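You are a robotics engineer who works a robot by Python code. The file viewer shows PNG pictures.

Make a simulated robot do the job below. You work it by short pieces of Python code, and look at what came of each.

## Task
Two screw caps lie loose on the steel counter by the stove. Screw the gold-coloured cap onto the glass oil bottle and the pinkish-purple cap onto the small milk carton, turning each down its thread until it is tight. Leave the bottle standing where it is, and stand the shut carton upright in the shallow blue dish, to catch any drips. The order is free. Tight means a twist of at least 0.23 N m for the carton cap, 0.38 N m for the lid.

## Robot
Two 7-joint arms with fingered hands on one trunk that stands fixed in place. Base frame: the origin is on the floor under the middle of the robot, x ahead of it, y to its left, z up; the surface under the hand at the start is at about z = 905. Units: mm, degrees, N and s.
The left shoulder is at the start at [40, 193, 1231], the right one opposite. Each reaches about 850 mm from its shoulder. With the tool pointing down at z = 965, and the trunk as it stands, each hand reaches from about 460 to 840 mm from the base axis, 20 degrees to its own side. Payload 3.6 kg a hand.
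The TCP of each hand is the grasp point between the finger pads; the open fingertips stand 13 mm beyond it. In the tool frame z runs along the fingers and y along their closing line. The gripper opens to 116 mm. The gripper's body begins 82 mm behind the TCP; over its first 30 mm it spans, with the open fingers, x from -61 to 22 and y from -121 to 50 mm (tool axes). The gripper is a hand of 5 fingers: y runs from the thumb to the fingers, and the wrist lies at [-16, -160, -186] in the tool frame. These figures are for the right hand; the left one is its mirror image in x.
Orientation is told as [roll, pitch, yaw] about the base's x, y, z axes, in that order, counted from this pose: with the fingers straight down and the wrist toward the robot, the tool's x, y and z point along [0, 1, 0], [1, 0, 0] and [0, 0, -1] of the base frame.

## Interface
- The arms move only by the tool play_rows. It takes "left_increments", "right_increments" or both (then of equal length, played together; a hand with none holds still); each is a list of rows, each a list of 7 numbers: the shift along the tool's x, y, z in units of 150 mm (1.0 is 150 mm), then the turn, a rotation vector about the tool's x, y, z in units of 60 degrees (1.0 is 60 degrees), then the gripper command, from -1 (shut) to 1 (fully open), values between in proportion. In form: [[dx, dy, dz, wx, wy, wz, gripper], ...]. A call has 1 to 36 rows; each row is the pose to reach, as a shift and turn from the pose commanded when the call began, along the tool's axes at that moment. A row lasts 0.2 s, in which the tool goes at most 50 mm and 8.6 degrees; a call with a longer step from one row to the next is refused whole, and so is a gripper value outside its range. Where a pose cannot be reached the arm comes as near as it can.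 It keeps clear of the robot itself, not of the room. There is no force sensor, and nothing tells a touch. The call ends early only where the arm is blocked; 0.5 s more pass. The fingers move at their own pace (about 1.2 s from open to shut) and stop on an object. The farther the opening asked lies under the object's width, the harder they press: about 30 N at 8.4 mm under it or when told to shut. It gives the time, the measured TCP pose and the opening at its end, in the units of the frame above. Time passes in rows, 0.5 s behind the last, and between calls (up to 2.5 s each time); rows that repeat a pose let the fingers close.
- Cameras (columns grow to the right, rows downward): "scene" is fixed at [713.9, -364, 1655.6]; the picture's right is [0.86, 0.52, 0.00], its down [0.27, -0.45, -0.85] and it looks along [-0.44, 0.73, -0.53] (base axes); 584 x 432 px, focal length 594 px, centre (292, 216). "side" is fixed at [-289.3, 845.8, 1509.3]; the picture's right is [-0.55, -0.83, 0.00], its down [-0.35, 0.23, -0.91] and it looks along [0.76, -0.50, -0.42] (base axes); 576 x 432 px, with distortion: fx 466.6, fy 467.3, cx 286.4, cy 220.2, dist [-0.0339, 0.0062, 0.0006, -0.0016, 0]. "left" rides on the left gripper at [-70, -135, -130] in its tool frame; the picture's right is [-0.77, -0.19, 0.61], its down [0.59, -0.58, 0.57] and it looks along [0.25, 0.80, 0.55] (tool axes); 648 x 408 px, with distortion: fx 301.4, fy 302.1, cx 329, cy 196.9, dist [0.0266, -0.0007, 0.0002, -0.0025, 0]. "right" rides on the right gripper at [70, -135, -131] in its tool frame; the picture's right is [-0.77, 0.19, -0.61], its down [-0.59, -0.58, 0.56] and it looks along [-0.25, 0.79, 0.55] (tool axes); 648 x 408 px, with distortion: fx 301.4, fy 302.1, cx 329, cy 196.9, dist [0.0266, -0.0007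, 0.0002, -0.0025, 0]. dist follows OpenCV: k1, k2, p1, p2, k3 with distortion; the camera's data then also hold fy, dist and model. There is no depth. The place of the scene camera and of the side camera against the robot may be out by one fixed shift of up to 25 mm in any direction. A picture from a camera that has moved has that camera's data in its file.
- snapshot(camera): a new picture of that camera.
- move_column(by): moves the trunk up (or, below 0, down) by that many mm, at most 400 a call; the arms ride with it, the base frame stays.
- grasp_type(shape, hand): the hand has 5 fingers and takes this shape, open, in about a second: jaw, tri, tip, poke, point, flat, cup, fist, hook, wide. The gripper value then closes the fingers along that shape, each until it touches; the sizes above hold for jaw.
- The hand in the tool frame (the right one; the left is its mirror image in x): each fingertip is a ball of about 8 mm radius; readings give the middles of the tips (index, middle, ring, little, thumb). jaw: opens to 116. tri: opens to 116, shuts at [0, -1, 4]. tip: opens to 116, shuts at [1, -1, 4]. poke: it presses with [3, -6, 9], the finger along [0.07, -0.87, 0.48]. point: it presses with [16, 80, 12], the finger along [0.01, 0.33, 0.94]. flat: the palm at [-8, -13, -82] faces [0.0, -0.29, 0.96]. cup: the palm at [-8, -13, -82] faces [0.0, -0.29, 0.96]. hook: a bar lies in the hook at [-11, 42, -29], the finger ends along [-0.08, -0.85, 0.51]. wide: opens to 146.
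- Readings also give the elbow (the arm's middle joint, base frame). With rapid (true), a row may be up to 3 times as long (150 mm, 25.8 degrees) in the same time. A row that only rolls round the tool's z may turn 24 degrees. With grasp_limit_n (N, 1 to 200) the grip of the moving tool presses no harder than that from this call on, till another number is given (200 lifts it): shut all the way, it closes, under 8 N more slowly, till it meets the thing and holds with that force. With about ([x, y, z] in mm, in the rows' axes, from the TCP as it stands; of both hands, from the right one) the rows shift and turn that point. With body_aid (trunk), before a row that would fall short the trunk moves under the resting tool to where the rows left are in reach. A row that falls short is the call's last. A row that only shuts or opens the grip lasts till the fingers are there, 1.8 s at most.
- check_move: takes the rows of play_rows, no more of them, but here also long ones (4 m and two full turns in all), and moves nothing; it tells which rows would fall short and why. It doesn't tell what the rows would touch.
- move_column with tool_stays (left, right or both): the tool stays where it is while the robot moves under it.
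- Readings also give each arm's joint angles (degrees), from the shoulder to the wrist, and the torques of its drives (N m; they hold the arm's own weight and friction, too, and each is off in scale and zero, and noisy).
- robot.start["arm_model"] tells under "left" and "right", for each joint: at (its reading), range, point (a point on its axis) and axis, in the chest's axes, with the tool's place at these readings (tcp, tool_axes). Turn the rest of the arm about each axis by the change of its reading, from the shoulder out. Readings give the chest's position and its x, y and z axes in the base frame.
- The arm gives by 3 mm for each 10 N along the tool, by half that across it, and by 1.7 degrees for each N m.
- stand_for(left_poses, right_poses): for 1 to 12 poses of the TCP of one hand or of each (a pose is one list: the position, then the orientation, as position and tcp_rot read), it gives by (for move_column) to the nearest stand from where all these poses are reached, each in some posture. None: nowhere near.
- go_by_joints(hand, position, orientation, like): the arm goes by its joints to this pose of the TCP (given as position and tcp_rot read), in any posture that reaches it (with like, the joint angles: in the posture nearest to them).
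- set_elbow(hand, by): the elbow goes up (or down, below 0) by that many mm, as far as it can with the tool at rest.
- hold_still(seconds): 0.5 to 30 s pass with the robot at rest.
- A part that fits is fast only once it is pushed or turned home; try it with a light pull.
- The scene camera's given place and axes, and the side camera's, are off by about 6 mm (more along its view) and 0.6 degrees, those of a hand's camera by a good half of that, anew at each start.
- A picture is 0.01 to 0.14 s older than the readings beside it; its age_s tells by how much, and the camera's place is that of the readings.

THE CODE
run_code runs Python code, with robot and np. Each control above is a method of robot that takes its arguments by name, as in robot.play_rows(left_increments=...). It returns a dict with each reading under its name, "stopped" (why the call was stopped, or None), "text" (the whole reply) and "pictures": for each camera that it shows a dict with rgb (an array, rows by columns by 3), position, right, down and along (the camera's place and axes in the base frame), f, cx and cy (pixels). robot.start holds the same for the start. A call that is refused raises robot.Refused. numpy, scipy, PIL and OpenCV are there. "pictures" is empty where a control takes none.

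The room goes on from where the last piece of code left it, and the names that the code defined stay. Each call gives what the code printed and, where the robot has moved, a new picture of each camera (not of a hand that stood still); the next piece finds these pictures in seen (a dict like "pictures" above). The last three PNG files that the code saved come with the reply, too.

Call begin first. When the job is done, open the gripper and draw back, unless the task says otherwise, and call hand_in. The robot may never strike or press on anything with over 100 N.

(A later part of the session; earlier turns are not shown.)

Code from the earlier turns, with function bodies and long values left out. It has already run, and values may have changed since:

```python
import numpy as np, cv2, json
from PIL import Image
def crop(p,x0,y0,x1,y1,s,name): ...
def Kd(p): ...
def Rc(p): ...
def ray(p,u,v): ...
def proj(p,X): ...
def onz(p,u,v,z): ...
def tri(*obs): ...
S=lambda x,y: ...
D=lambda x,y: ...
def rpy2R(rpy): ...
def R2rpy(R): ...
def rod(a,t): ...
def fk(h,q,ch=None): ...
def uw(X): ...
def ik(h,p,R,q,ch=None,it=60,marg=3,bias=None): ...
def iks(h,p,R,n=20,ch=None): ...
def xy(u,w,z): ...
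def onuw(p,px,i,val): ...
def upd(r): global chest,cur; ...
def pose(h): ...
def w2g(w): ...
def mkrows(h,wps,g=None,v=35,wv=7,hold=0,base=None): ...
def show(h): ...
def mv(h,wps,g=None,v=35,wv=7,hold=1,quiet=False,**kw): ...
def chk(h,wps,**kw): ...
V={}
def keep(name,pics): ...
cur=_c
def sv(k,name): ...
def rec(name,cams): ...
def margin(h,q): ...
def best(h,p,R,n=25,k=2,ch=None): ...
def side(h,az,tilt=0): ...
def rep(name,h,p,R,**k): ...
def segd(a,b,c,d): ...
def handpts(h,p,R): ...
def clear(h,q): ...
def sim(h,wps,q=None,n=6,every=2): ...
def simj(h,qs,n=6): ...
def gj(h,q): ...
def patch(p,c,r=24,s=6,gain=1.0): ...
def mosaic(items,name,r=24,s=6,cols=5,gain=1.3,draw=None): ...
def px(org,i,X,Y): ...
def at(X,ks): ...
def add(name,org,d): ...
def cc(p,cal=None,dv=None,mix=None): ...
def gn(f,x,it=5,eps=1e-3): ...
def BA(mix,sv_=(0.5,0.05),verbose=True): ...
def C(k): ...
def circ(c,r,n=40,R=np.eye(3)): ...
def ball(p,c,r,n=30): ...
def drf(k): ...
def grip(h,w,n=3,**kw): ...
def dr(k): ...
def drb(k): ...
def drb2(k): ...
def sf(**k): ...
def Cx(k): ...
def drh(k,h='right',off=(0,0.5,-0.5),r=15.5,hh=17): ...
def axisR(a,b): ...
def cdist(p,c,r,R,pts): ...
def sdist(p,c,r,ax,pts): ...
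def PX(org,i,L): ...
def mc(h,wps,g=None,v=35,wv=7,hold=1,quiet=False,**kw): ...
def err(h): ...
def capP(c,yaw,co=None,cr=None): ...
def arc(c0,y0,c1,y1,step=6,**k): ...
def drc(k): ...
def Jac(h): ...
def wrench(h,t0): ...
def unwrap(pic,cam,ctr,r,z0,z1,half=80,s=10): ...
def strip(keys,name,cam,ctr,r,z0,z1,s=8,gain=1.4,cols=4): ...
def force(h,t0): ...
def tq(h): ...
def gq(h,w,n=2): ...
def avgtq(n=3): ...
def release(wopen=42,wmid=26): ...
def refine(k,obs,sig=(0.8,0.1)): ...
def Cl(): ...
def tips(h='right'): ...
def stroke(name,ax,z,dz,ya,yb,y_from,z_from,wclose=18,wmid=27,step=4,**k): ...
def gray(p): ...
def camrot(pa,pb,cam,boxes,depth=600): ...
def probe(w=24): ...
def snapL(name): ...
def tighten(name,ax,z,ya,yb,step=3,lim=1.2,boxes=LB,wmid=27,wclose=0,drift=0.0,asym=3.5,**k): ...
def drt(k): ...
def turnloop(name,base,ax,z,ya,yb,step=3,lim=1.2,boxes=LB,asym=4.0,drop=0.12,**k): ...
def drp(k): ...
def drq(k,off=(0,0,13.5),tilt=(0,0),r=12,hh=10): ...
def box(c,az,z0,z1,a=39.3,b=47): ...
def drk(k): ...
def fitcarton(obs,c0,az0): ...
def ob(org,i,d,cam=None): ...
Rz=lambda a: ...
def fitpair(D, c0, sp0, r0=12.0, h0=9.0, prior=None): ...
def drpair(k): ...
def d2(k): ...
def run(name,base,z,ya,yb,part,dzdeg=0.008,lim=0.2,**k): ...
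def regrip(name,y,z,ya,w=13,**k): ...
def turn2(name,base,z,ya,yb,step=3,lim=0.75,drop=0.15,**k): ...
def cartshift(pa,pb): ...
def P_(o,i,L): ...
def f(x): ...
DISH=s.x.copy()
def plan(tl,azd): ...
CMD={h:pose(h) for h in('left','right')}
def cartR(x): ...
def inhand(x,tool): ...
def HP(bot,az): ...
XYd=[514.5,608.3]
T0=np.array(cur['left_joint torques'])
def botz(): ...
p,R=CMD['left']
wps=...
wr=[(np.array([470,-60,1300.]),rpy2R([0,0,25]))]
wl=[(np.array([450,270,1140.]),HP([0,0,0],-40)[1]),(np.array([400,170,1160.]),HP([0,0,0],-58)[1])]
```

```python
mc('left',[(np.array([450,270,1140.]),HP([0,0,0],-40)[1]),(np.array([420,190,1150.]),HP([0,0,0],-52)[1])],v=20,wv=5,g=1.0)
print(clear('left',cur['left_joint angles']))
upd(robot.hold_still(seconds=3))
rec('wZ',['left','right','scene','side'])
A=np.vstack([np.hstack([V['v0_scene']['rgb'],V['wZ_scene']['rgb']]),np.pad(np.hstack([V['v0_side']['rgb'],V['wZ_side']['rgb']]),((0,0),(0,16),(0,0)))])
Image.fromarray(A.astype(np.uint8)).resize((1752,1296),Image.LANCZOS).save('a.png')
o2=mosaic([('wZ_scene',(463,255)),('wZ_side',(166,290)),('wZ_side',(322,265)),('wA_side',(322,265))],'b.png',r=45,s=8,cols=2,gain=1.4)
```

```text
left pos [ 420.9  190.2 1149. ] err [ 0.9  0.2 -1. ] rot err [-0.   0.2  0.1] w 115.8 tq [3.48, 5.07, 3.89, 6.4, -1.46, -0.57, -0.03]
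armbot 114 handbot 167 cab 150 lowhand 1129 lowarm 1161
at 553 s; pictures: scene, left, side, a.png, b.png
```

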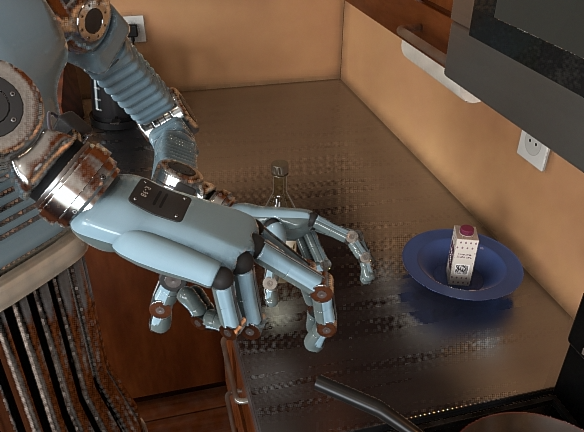

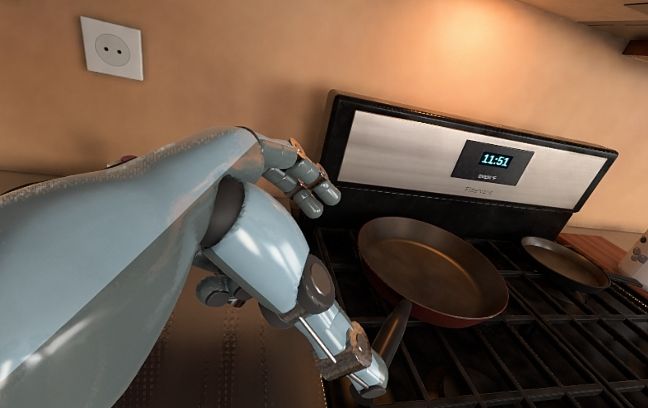

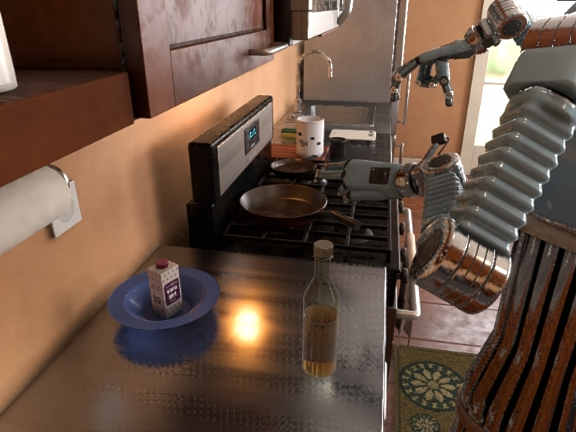

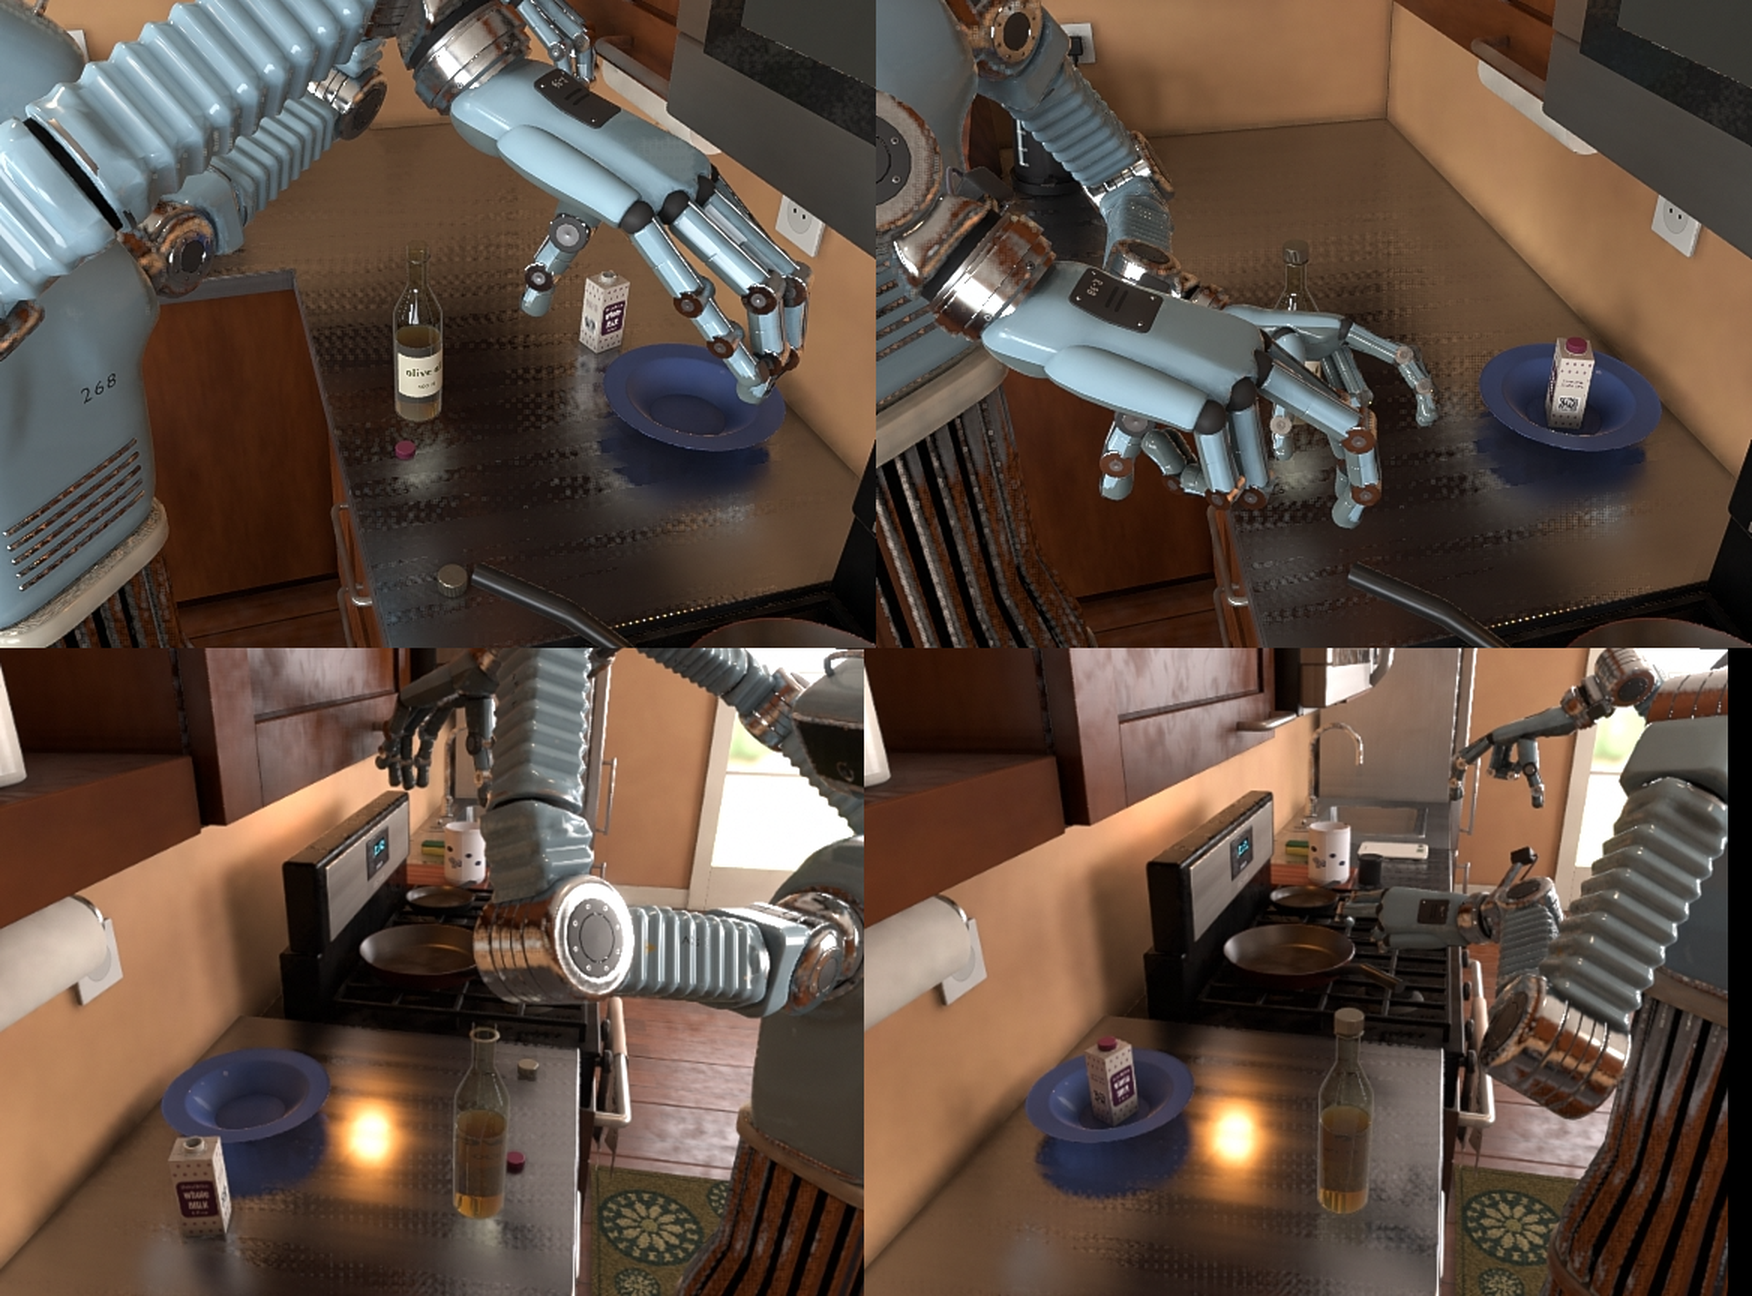

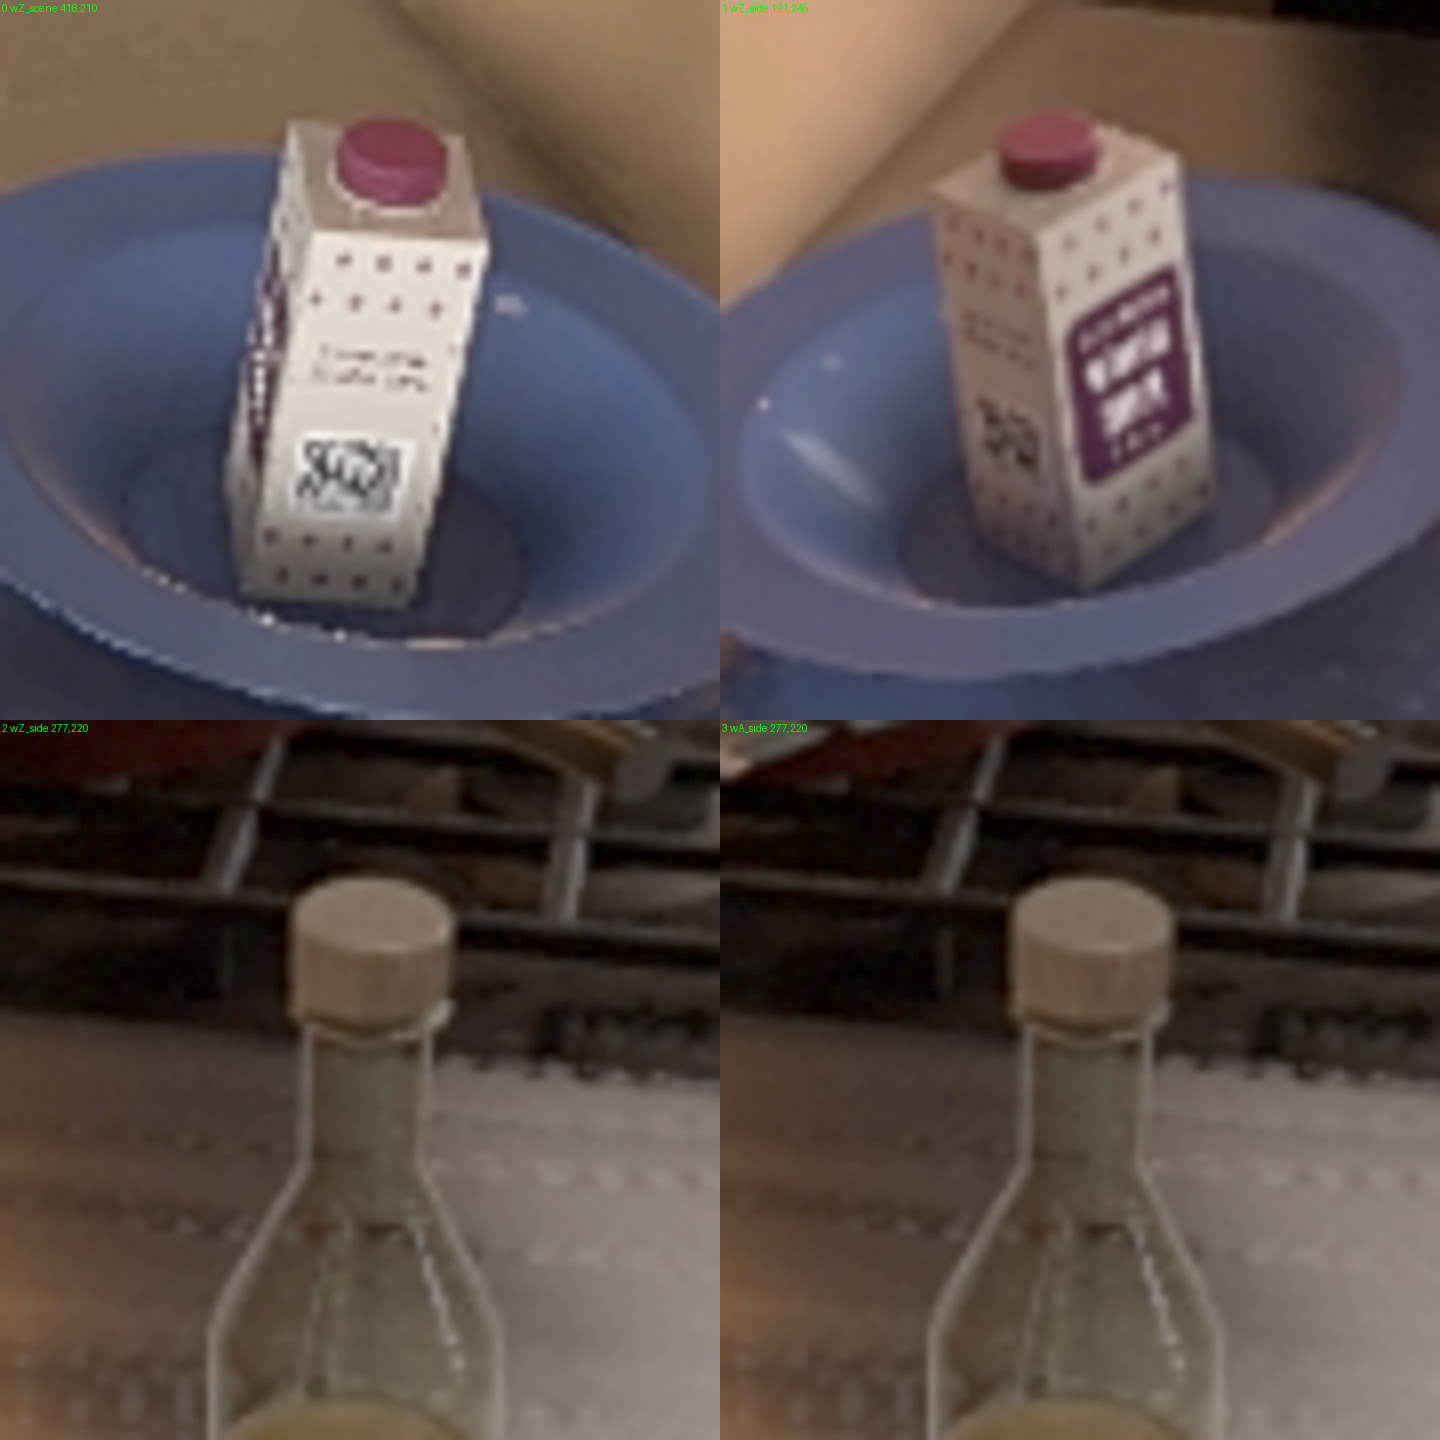

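```python
xZ=fitcarton(ob(o2,0,{'c1t':(489,240),'c2t':(309,230),'c4t':(290,122),'c1b':(410,608),'c2b':(240,598)})+ob(o2,1,{'c4t':(1036,232),'c3t':(930,190),'c2t':(1177,153),'c4b':(1086,592),'c2b':(1217,505)}),[516,607,1027],23)
print('bottom',xZ[:3]+cartR(xZ)@[0,0,-107],'dish',DISH[:2])
mosaic([('v0_scene',(279,245)),('w9_scene',(279,245))],'a.png',r=45,s=7,cols=2,gain=1.1)
```

```text
carton top [ 514.7  605.2 1028.5] tilt [ 0. -0.] az 22.6 cost 6.6 sd [0.4 0.4 0.3 0.3 0.3 0.7]
bottom [514.7 605.2 921.5] dish [516.5 606.8]
at 553 s; pictures: a.png
```

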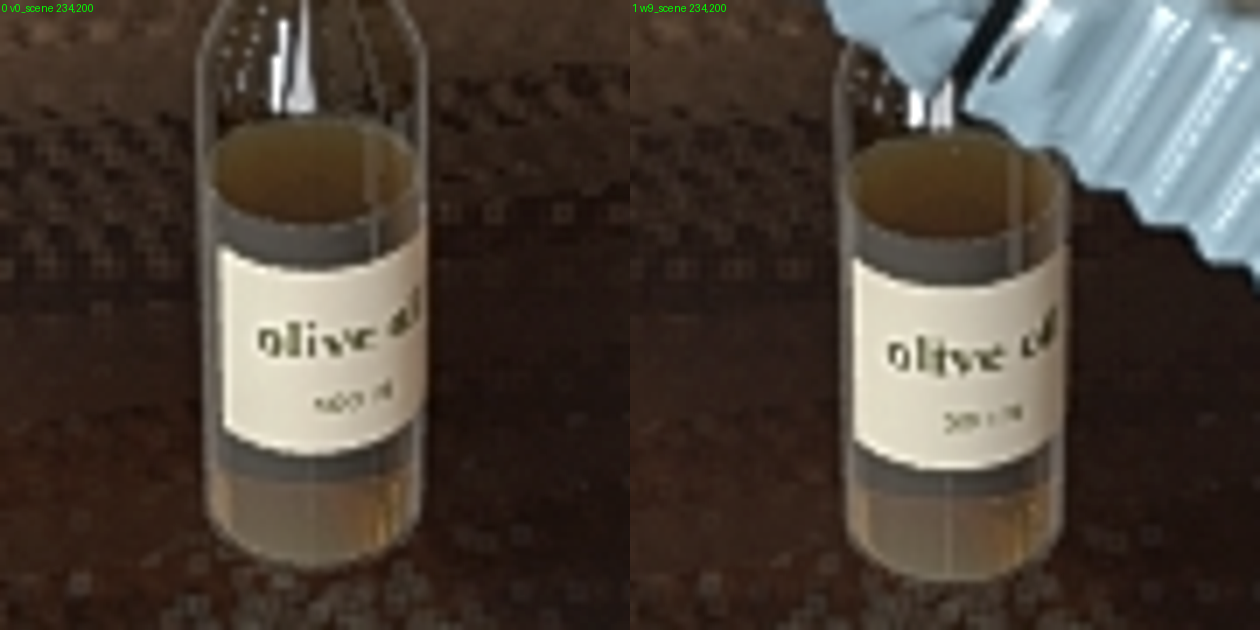

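Request:
hand_in()

```text
Handed in.
```

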